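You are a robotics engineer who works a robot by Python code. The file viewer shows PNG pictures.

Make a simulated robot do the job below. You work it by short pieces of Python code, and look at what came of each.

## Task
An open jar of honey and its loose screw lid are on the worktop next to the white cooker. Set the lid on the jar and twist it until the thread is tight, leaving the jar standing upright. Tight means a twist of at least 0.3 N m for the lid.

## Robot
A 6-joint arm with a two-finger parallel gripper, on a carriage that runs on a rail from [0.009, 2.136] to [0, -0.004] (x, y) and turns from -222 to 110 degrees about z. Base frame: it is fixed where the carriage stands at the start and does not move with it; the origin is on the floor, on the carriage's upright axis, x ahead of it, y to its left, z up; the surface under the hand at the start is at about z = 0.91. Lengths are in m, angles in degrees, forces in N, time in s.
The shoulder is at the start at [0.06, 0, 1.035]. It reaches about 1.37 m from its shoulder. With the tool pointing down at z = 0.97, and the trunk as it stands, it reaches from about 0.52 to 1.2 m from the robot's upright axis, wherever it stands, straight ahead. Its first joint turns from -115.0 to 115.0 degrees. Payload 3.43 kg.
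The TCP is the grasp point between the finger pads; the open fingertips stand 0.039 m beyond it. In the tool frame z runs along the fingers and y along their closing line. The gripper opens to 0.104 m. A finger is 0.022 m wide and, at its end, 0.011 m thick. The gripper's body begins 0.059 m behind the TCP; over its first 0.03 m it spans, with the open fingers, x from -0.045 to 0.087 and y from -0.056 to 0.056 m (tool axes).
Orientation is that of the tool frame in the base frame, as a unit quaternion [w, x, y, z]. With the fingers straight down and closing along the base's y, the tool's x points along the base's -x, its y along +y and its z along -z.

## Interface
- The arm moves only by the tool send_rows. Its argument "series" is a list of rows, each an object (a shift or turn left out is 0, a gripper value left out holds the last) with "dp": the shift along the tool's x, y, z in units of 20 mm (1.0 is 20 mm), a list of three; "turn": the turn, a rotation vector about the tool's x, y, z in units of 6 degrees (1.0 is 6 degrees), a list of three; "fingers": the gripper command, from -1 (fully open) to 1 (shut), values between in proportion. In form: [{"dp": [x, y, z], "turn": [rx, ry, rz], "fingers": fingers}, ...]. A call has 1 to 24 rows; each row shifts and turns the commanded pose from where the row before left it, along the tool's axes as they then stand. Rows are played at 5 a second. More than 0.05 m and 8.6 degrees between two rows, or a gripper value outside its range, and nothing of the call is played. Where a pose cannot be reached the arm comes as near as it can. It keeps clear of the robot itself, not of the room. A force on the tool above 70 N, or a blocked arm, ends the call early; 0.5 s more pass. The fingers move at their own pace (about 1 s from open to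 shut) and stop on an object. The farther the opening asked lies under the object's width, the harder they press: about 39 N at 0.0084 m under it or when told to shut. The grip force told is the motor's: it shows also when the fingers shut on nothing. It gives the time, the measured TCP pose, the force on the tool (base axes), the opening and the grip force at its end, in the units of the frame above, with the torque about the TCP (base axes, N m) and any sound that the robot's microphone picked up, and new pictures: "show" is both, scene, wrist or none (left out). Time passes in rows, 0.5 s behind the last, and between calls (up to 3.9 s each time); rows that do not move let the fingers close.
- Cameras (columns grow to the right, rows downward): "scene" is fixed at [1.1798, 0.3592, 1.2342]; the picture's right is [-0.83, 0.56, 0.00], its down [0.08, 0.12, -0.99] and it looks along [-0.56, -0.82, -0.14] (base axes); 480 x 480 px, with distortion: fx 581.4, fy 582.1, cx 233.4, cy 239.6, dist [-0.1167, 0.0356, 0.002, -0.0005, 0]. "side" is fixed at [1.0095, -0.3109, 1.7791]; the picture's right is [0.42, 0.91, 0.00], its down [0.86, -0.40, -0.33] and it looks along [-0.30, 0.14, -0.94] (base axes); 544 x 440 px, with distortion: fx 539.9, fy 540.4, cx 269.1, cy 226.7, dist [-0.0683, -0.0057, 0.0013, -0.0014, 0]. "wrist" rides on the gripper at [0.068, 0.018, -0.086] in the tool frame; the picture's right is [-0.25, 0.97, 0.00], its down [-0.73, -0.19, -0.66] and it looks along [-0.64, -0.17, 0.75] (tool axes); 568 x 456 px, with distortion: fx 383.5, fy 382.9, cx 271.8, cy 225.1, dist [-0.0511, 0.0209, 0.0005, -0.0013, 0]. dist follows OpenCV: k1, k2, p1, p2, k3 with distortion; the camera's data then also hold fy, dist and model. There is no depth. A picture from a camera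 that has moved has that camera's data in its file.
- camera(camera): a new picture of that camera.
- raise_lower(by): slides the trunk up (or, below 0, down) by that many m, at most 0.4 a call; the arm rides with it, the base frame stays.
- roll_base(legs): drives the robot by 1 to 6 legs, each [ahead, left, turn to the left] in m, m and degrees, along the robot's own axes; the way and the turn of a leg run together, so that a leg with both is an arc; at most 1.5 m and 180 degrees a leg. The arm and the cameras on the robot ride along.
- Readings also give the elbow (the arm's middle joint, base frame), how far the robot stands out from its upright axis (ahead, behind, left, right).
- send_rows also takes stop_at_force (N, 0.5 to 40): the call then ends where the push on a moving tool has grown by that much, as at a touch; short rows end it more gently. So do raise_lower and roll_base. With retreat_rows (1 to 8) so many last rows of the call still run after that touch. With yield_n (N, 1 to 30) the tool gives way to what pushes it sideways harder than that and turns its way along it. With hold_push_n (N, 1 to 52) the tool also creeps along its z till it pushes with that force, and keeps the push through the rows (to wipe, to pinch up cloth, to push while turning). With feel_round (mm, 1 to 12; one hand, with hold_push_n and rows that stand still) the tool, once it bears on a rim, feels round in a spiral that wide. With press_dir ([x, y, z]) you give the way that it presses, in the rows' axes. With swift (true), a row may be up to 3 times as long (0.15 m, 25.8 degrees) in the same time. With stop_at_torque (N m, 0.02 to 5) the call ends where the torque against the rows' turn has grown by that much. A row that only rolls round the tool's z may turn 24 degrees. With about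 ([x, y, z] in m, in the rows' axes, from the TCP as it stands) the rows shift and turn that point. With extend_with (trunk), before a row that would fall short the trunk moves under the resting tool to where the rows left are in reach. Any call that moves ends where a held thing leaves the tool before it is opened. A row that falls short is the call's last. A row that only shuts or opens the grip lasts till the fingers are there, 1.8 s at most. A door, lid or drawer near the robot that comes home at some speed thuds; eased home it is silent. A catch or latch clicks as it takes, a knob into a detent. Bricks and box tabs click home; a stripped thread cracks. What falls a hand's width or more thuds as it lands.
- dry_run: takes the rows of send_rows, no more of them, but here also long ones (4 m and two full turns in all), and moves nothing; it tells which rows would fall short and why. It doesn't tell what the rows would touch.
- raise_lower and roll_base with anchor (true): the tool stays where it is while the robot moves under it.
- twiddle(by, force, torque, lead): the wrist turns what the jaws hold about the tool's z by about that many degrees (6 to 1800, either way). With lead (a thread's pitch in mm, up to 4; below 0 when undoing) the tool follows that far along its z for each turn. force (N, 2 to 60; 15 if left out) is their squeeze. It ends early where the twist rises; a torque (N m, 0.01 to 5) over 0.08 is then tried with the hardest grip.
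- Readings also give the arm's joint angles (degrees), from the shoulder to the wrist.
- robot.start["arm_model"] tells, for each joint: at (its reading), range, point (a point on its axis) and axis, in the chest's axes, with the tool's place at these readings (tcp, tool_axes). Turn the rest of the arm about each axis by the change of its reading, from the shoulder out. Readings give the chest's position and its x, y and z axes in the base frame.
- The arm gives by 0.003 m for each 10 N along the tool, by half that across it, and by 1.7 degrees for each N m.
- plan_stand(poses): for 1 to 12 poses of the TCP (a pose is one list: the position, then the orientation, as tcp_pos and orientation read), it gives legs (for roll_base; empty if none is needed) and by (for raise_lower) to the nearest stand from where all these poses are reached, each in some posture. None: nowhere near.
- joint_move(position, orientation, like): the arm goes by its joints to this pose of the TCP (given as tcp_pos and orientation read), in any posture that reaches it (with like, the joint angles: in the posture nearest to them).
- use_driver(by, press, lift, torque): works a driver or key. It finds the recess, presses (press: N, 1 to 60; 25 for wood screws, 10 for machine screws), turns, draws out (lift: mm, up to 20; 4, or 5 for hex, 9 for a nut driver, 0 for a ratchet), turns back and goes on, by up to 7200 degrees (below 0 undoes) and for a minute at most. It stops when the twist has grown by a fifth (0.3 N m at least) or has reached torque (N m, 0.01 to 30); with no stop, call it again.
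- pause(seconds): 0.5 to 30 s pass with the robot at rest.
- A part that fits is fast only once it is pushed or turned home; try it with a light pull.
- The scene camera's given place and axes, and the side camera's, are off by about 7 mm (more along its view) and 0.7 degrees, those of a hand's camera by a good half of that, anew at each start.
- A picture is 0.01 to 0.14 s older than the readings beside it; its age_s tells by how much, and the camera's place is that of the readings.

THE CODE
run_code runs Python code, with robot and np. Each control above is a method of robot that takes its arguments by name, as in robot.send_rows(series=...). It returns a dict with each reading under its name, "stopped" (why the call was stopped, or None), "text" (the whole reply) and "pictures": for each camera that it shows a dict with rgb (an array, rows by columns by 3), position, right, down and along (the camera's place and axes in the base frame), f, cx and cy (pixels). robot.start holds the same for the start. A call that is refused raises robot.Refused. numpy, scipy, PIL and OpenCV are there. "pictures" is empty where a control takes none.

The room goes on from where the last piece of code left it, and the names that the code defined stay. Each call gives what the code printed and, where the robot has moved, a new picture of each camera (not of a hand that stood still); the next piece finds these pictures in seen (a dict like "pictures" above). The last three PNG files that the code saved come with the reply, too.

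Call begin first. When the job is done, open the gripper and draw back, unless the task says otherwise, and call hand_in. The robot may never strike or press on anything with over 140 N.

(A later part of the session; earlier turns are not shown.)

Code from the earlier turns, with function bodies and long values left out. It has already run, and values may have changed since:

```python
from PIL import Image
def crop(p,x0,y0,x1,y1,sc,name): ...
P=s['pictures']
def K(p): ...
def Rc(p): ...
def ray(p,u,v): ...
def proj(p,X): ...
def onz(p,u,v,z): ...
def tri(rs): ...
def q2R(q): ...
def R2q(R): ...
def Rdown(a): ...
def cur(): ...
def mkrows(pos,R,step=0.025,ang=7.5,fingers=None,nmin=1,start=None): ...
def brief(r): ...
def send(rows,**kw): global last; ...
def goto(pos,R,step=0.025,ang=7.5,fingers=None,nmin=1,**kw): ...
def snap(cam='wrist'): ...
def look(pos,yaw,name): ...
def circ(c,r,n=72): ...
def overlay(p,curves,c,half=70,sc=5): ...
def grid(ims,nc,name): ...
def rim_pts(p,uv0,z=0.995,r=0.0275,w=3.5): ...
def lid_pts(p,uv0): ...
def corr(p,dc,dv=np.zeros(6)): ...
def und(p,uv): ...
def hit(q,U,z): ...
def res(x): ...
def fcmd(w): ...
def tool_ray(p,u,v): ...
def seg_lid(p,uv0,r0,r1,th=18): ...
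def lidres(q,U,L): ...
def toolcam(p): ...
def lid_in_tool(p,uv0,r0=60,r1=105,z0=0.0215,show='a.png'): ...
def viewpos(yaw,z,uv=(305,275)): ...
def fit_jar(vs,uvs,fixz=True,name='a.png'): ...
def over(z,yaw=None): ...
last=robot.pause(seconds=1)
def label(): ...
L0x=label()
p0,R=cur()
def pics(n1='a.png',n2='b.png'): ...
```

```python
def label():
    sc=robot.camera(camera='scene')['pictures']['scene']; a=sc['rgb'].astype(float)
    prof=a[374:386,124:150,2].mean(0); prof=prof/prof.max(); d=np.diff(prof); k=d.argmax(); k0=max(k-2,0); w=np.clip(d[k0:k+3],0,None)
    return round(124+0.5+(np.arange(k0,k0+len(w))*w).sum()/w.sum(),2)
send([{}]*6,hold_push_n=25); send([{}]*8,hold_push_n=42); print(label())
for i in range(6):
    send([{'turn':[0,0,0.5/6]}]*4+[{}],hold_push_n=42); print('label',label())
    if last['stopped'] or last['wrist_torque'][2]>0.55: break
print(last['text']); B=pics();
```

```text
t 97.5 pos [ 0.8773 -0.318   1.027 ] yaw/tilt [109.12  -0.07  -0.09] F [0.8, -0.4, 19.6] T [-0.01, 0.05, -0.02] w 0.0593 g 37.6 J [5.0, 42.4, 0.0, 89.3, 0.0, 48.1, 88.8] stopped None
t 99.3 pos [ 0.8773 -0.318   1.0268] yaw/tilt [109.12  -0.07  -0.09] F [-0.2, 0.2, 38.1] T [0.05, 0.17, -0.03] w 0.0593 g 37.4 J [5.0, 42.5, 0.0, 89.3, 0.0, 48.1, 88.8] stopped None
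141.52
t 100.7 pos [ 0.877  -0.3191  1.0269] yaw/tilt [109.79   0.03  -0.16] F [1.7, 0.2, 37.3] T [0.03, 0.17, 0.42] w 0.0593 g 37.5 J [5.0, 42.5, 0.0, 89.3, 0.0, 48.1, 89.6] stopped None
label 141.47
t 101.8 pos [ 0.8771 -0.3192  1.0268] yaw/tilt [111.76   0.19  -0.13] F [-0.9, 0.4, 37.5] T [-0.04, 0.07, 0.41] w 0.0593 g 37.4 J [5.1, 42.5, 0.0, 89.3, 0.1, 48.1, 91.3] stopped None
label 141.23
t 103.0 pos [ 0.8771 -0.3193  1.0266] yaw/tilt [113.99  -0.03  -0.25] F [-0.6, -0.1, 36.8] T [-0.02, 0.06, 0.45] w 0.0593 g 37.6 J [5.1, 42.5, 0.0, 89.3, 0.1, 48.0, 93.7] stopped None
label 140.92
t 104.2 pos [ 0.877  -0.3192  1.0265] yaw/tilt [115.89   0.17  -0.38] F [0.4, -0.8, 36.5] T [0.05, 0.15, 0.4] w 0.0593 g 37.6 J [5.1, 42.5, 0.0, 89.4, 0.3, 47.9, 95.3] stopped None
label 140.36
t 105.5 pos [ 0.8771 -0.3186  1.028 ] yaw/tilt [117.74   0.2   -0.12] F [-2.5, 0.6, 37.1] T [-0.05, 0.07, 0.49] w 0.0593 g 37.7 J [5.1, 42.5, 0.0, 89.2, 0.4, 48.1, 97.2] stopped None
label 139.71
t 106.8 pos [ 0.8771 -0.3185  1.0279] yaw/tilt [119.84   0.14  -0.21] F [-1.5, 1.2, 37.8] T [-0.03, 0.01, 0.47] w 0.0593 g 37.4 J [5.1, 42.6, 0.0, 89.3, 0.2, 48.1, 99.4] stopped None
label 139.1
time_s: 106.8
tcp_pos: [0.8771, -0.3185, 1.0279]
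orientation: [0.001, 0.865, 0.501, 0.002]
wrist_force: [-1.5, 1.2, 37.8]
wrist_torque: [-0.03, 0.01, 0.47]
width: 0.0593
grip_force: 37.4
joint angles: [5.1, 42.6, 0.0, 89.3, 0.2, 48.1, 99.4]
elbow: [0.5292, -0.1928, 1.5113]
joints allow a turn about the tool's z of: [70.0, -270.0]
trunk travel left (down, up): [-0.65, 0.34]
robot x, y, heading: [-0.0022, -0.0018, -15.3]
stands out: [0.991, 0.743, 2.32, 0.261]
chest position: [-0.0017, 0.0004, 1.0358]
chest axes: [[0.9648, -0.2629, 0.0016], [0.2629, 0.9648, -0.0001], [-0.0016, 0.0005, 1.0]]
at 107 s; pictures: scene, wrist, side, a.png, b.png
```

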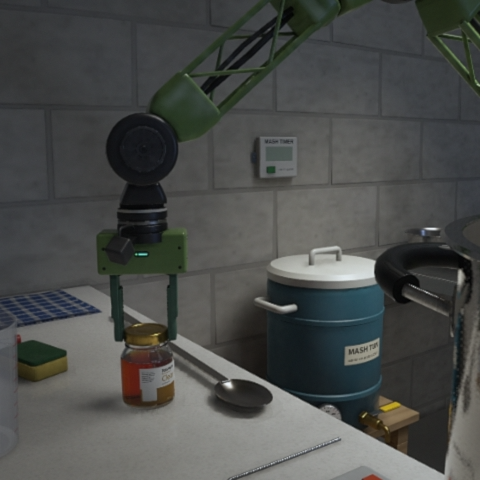

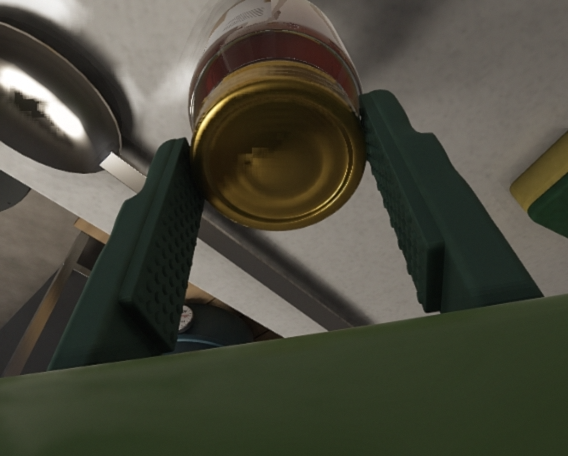

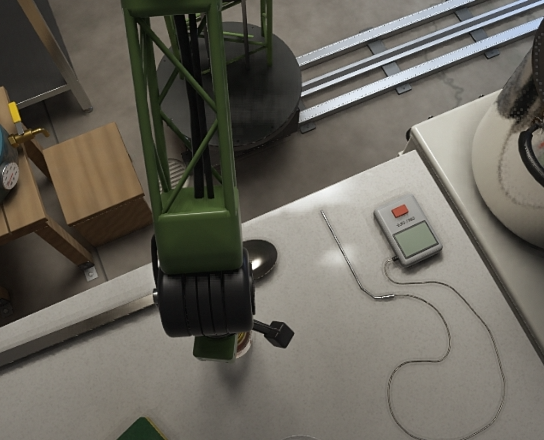

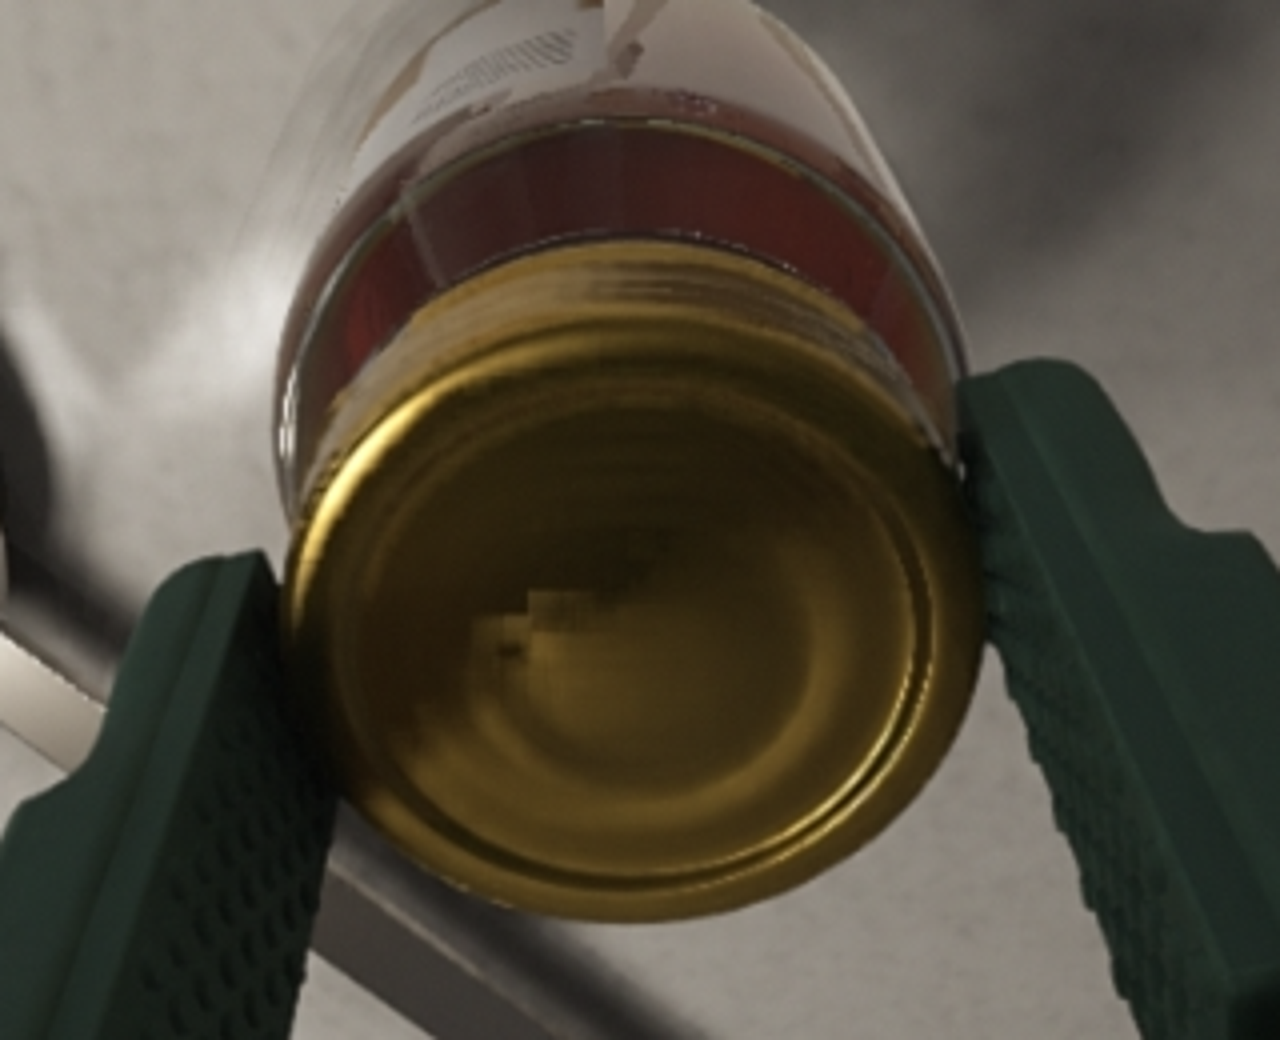

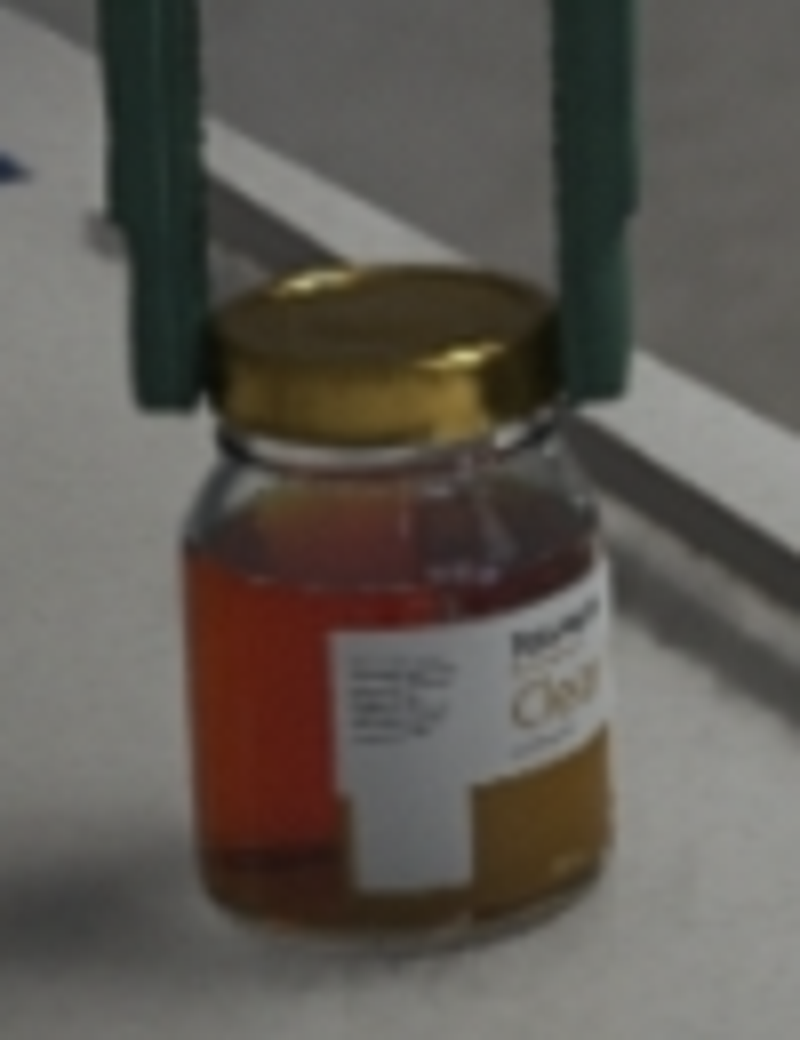

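```python
send([{'turn':[0,0,-0.2/6]}]*3+[{'dp':[0,0,-0.1]}]*5+[{}]*3)
for i in range(8):
    fz=last['mean force'][2]; print(last['mean force'])
    if fz<1.5: break
    send([{'dp':[0,0,-min(0.003,(fz+1)*0.0004)/0.02]}]+[{}]*3)
send([{'fingers':fcmd(0.08)},{},{}])
send([{'dp':[0,0,-0.5]}]*3+[{'dp':[0,0,-1]}]*3)
goto([0.87,-0.20,1.13],Rdown(90),fingers=-1)
p=snap(); Image.fromarray(p['rgb']).resize((1136,912),Image.BICUBIC).save('a.png')
sc=robot.camera(camera='scene')['pictures']['scene']; crop(sc,98,290,198,420,8,'b.png')
sd_=robot.camera(camera='side')['pictures']['side']
Image.fromarray(np.hstack([P['scene']['rgb'],sc['rgb']])).save('c.png')
```

```text
t 109.1 pos [ 0.8773 -0.3183  1.0279] yaw/tilt [120.     0.1   -0.06] F [-2.5, -1.6, 16.4] T [-0.07, -0.11, -0.05] w 0.0593 g 37.2 J [5.0, 42.5, 0.0, 89.3, 0.1, 48.2, 99.7] stopped None
[-2.69, -2.01, 16.03]
t 110.0 pos [ 0.8772 -0.3184  1.0279] yaw/tilt [120.25   0.16   0.04] F [-0.6, -0.4, 6.4] T [-0.08, -0.1, 0.01] w 0.0593 g 37.7 J [5.1, 42.4, 0.0, 89.3, 0.2, 48.2, 99.7] stopped None
[-0.65, -1.88, 7.35]
t 110.9 pos [ 0.8779 -0.3186  1.0269] yaw/tilt [120.25   0.06   0.1 ] F [-0.7, -2.5, 2.1] T [-0.14, -0.07, -0.03] w 0.0593 g 38.1 J [5.0, 42.4, 0.0, 89.3, 0.0, 48.3, 99.9] stopped None
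[-0.58, -1.38, 1.59]
t 111.8 pos [ 0.8781 -0.3188  1.027 ] yaw/tilt [120.25   0.11   0.2 ] F [-0.3, -0.2, -1.3] T [-0.08, -0.1, -0.03] w 0.0593 g 38.3 J [5.0, 42.5, 0.0, 89.2, 0.2, 48.4, 99.6] stopped None
[0.03, -0.51, -0.3]
t 113.2 pos [ 0.8781 -0.3188  1.0271] yaw/tilt [120.25   0.11   0.2 ] F [-0.4, 0.9, -0.5] T [0.0, 0.01, -0.01] w 0.0797 g 0.0 J [5.1, 42.5, 0.0, 89.2, 0.2, 48.4, 99.6] stopped None
t 114.9 pos [ 0.8763 -0.3165  1.114 ] yaw/tilt [120.16   0.11   0.2 ] F [0.6, 0.0, -0.3] T [0.02, -0.01, -0.02] w 0.0797 g 0.1 J [5.0, 38.4, 0.0, 85.3, 0.2, 56.4, 99.7] stopped None
t 116.3 pos [ 0.8707 -0.2028  1.1323] yaw/tilt [90.16 -0.24 -0.08] F [0.3, 0.4, 0.7] T [0.0, 0.02, -0.02] w 0.1034 g 0.0 J [-2.4, 34.7, 0.0, 90.7, -0.3, 54.4, 77.5] stopped None
at 116 s; pictures: scene, wrist, side, a.png, b.png, c.png
```

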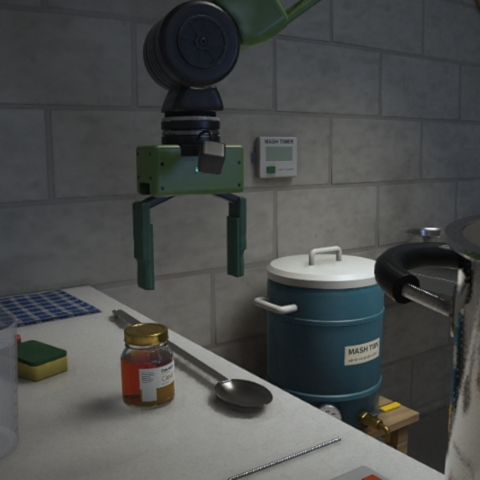

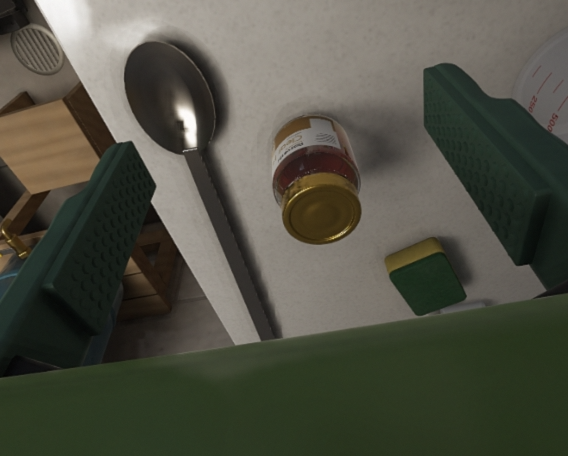

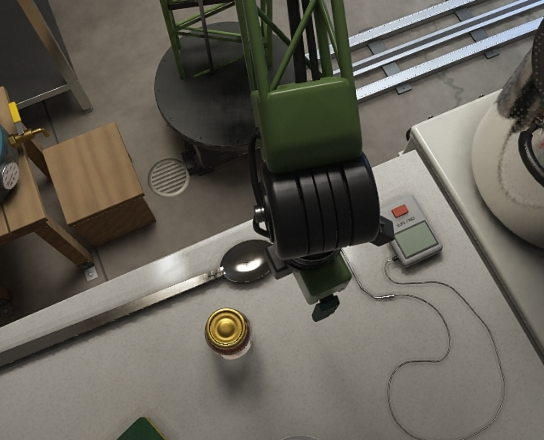

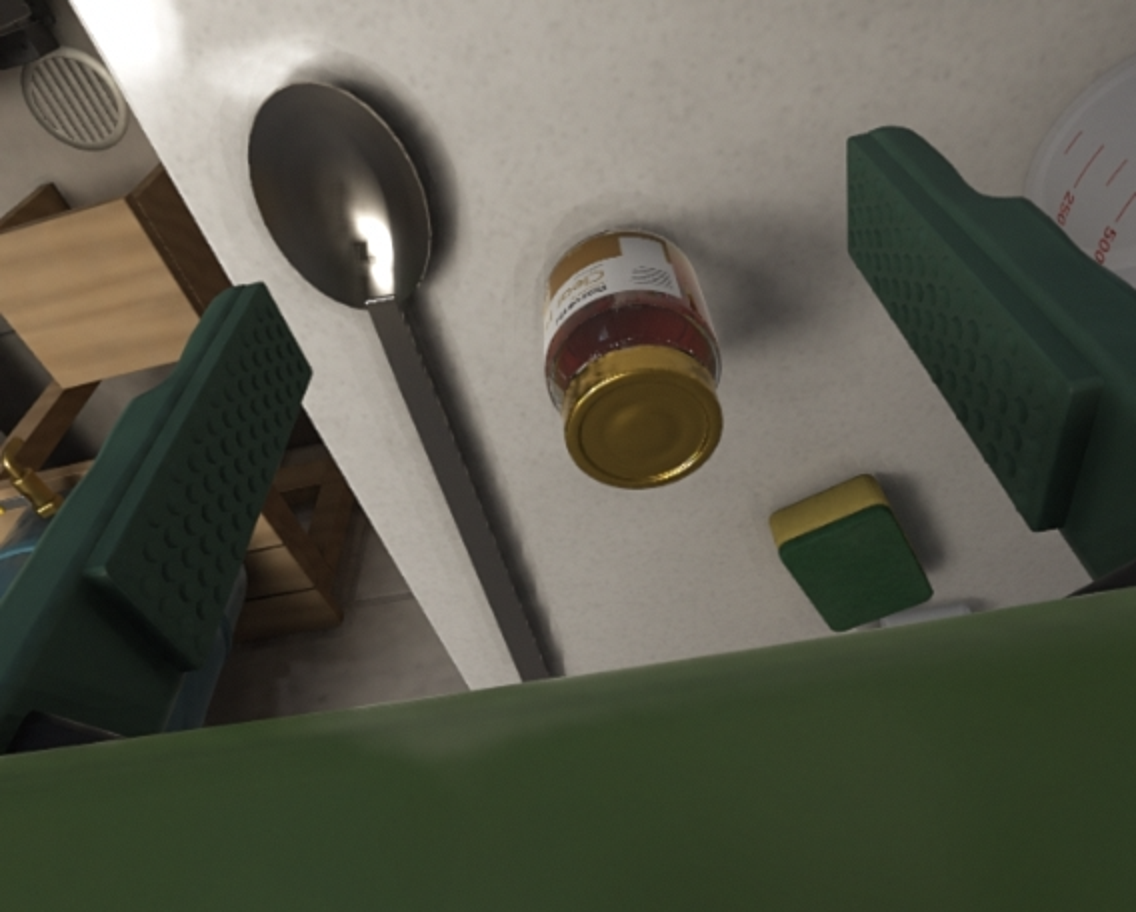

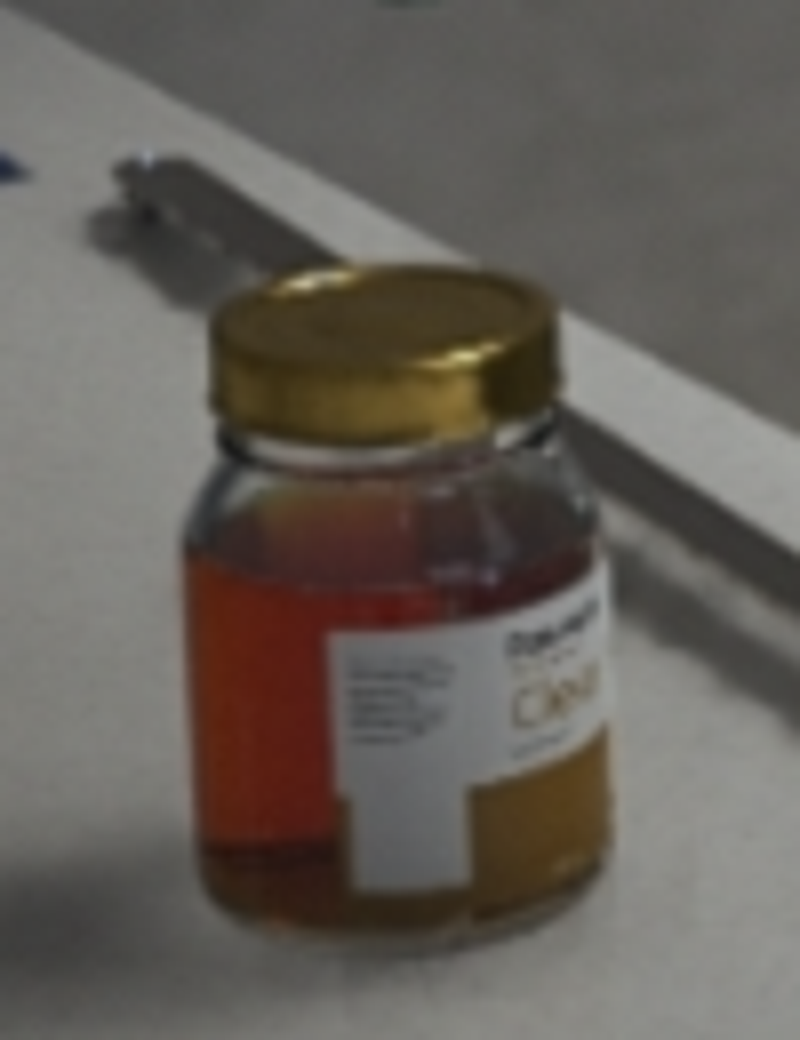

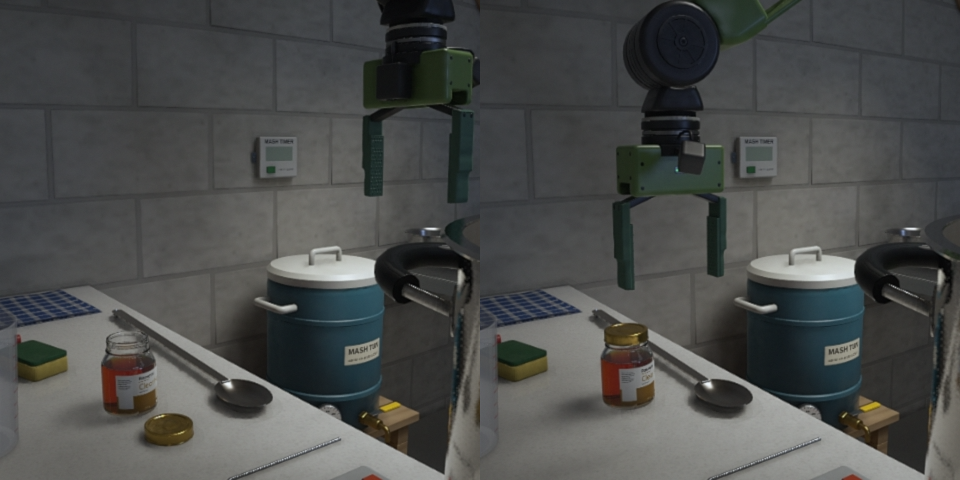

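```python
goto([0.76,-0.17,1.22],Rdown(45)); last=robot.pause(seconds=1); brief(last)
```

```text
t 118.1 pos [ 0.7606 -0.1685  1.2186] yaw/tilt [44.77  0.34 -0.23] F [-0.4, 0.0, 0.2] T [0.01, 0.03, -0.01] w 0.1034 g 0.1 J [-2.9, 23.0, 0.0, 101.0, 0.4, 56.1, 32.2] stopped None
t 119.1 pos [ 0.7607 -0.1686  1.2185] yaw/tilt [45.03  0.34 -0.23] F [0.0, -0.6, 0.3] T [-0.01, 0.0, -0.01] w 0.1034 g 0.1 J [-2.9, 23.0, 0.0, 101.0, 0.4, 56.2, 32.4] stopped None
at 119 s; pictures: scene, wrist, side
```

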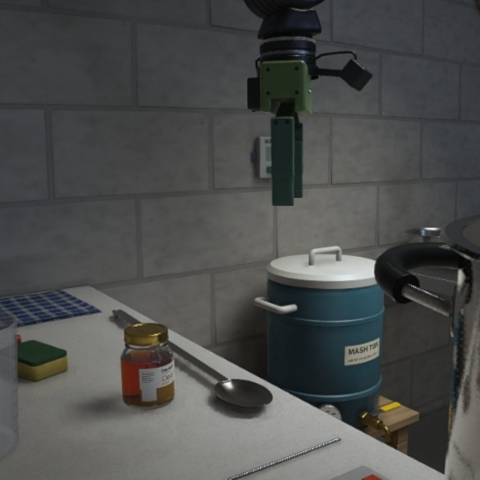

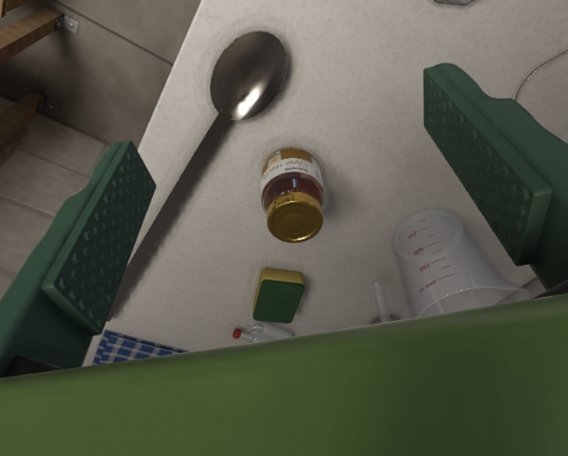

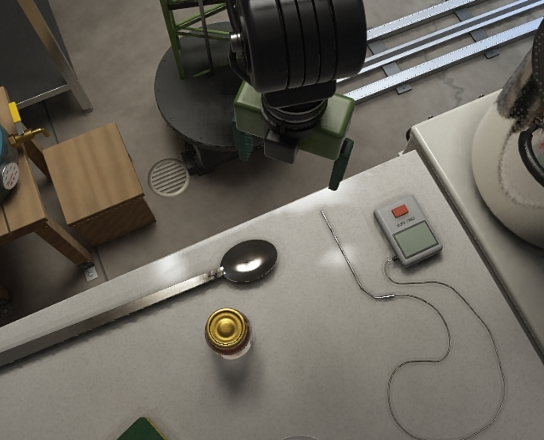

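Request:
hand_in()

```text
Handed in.
```

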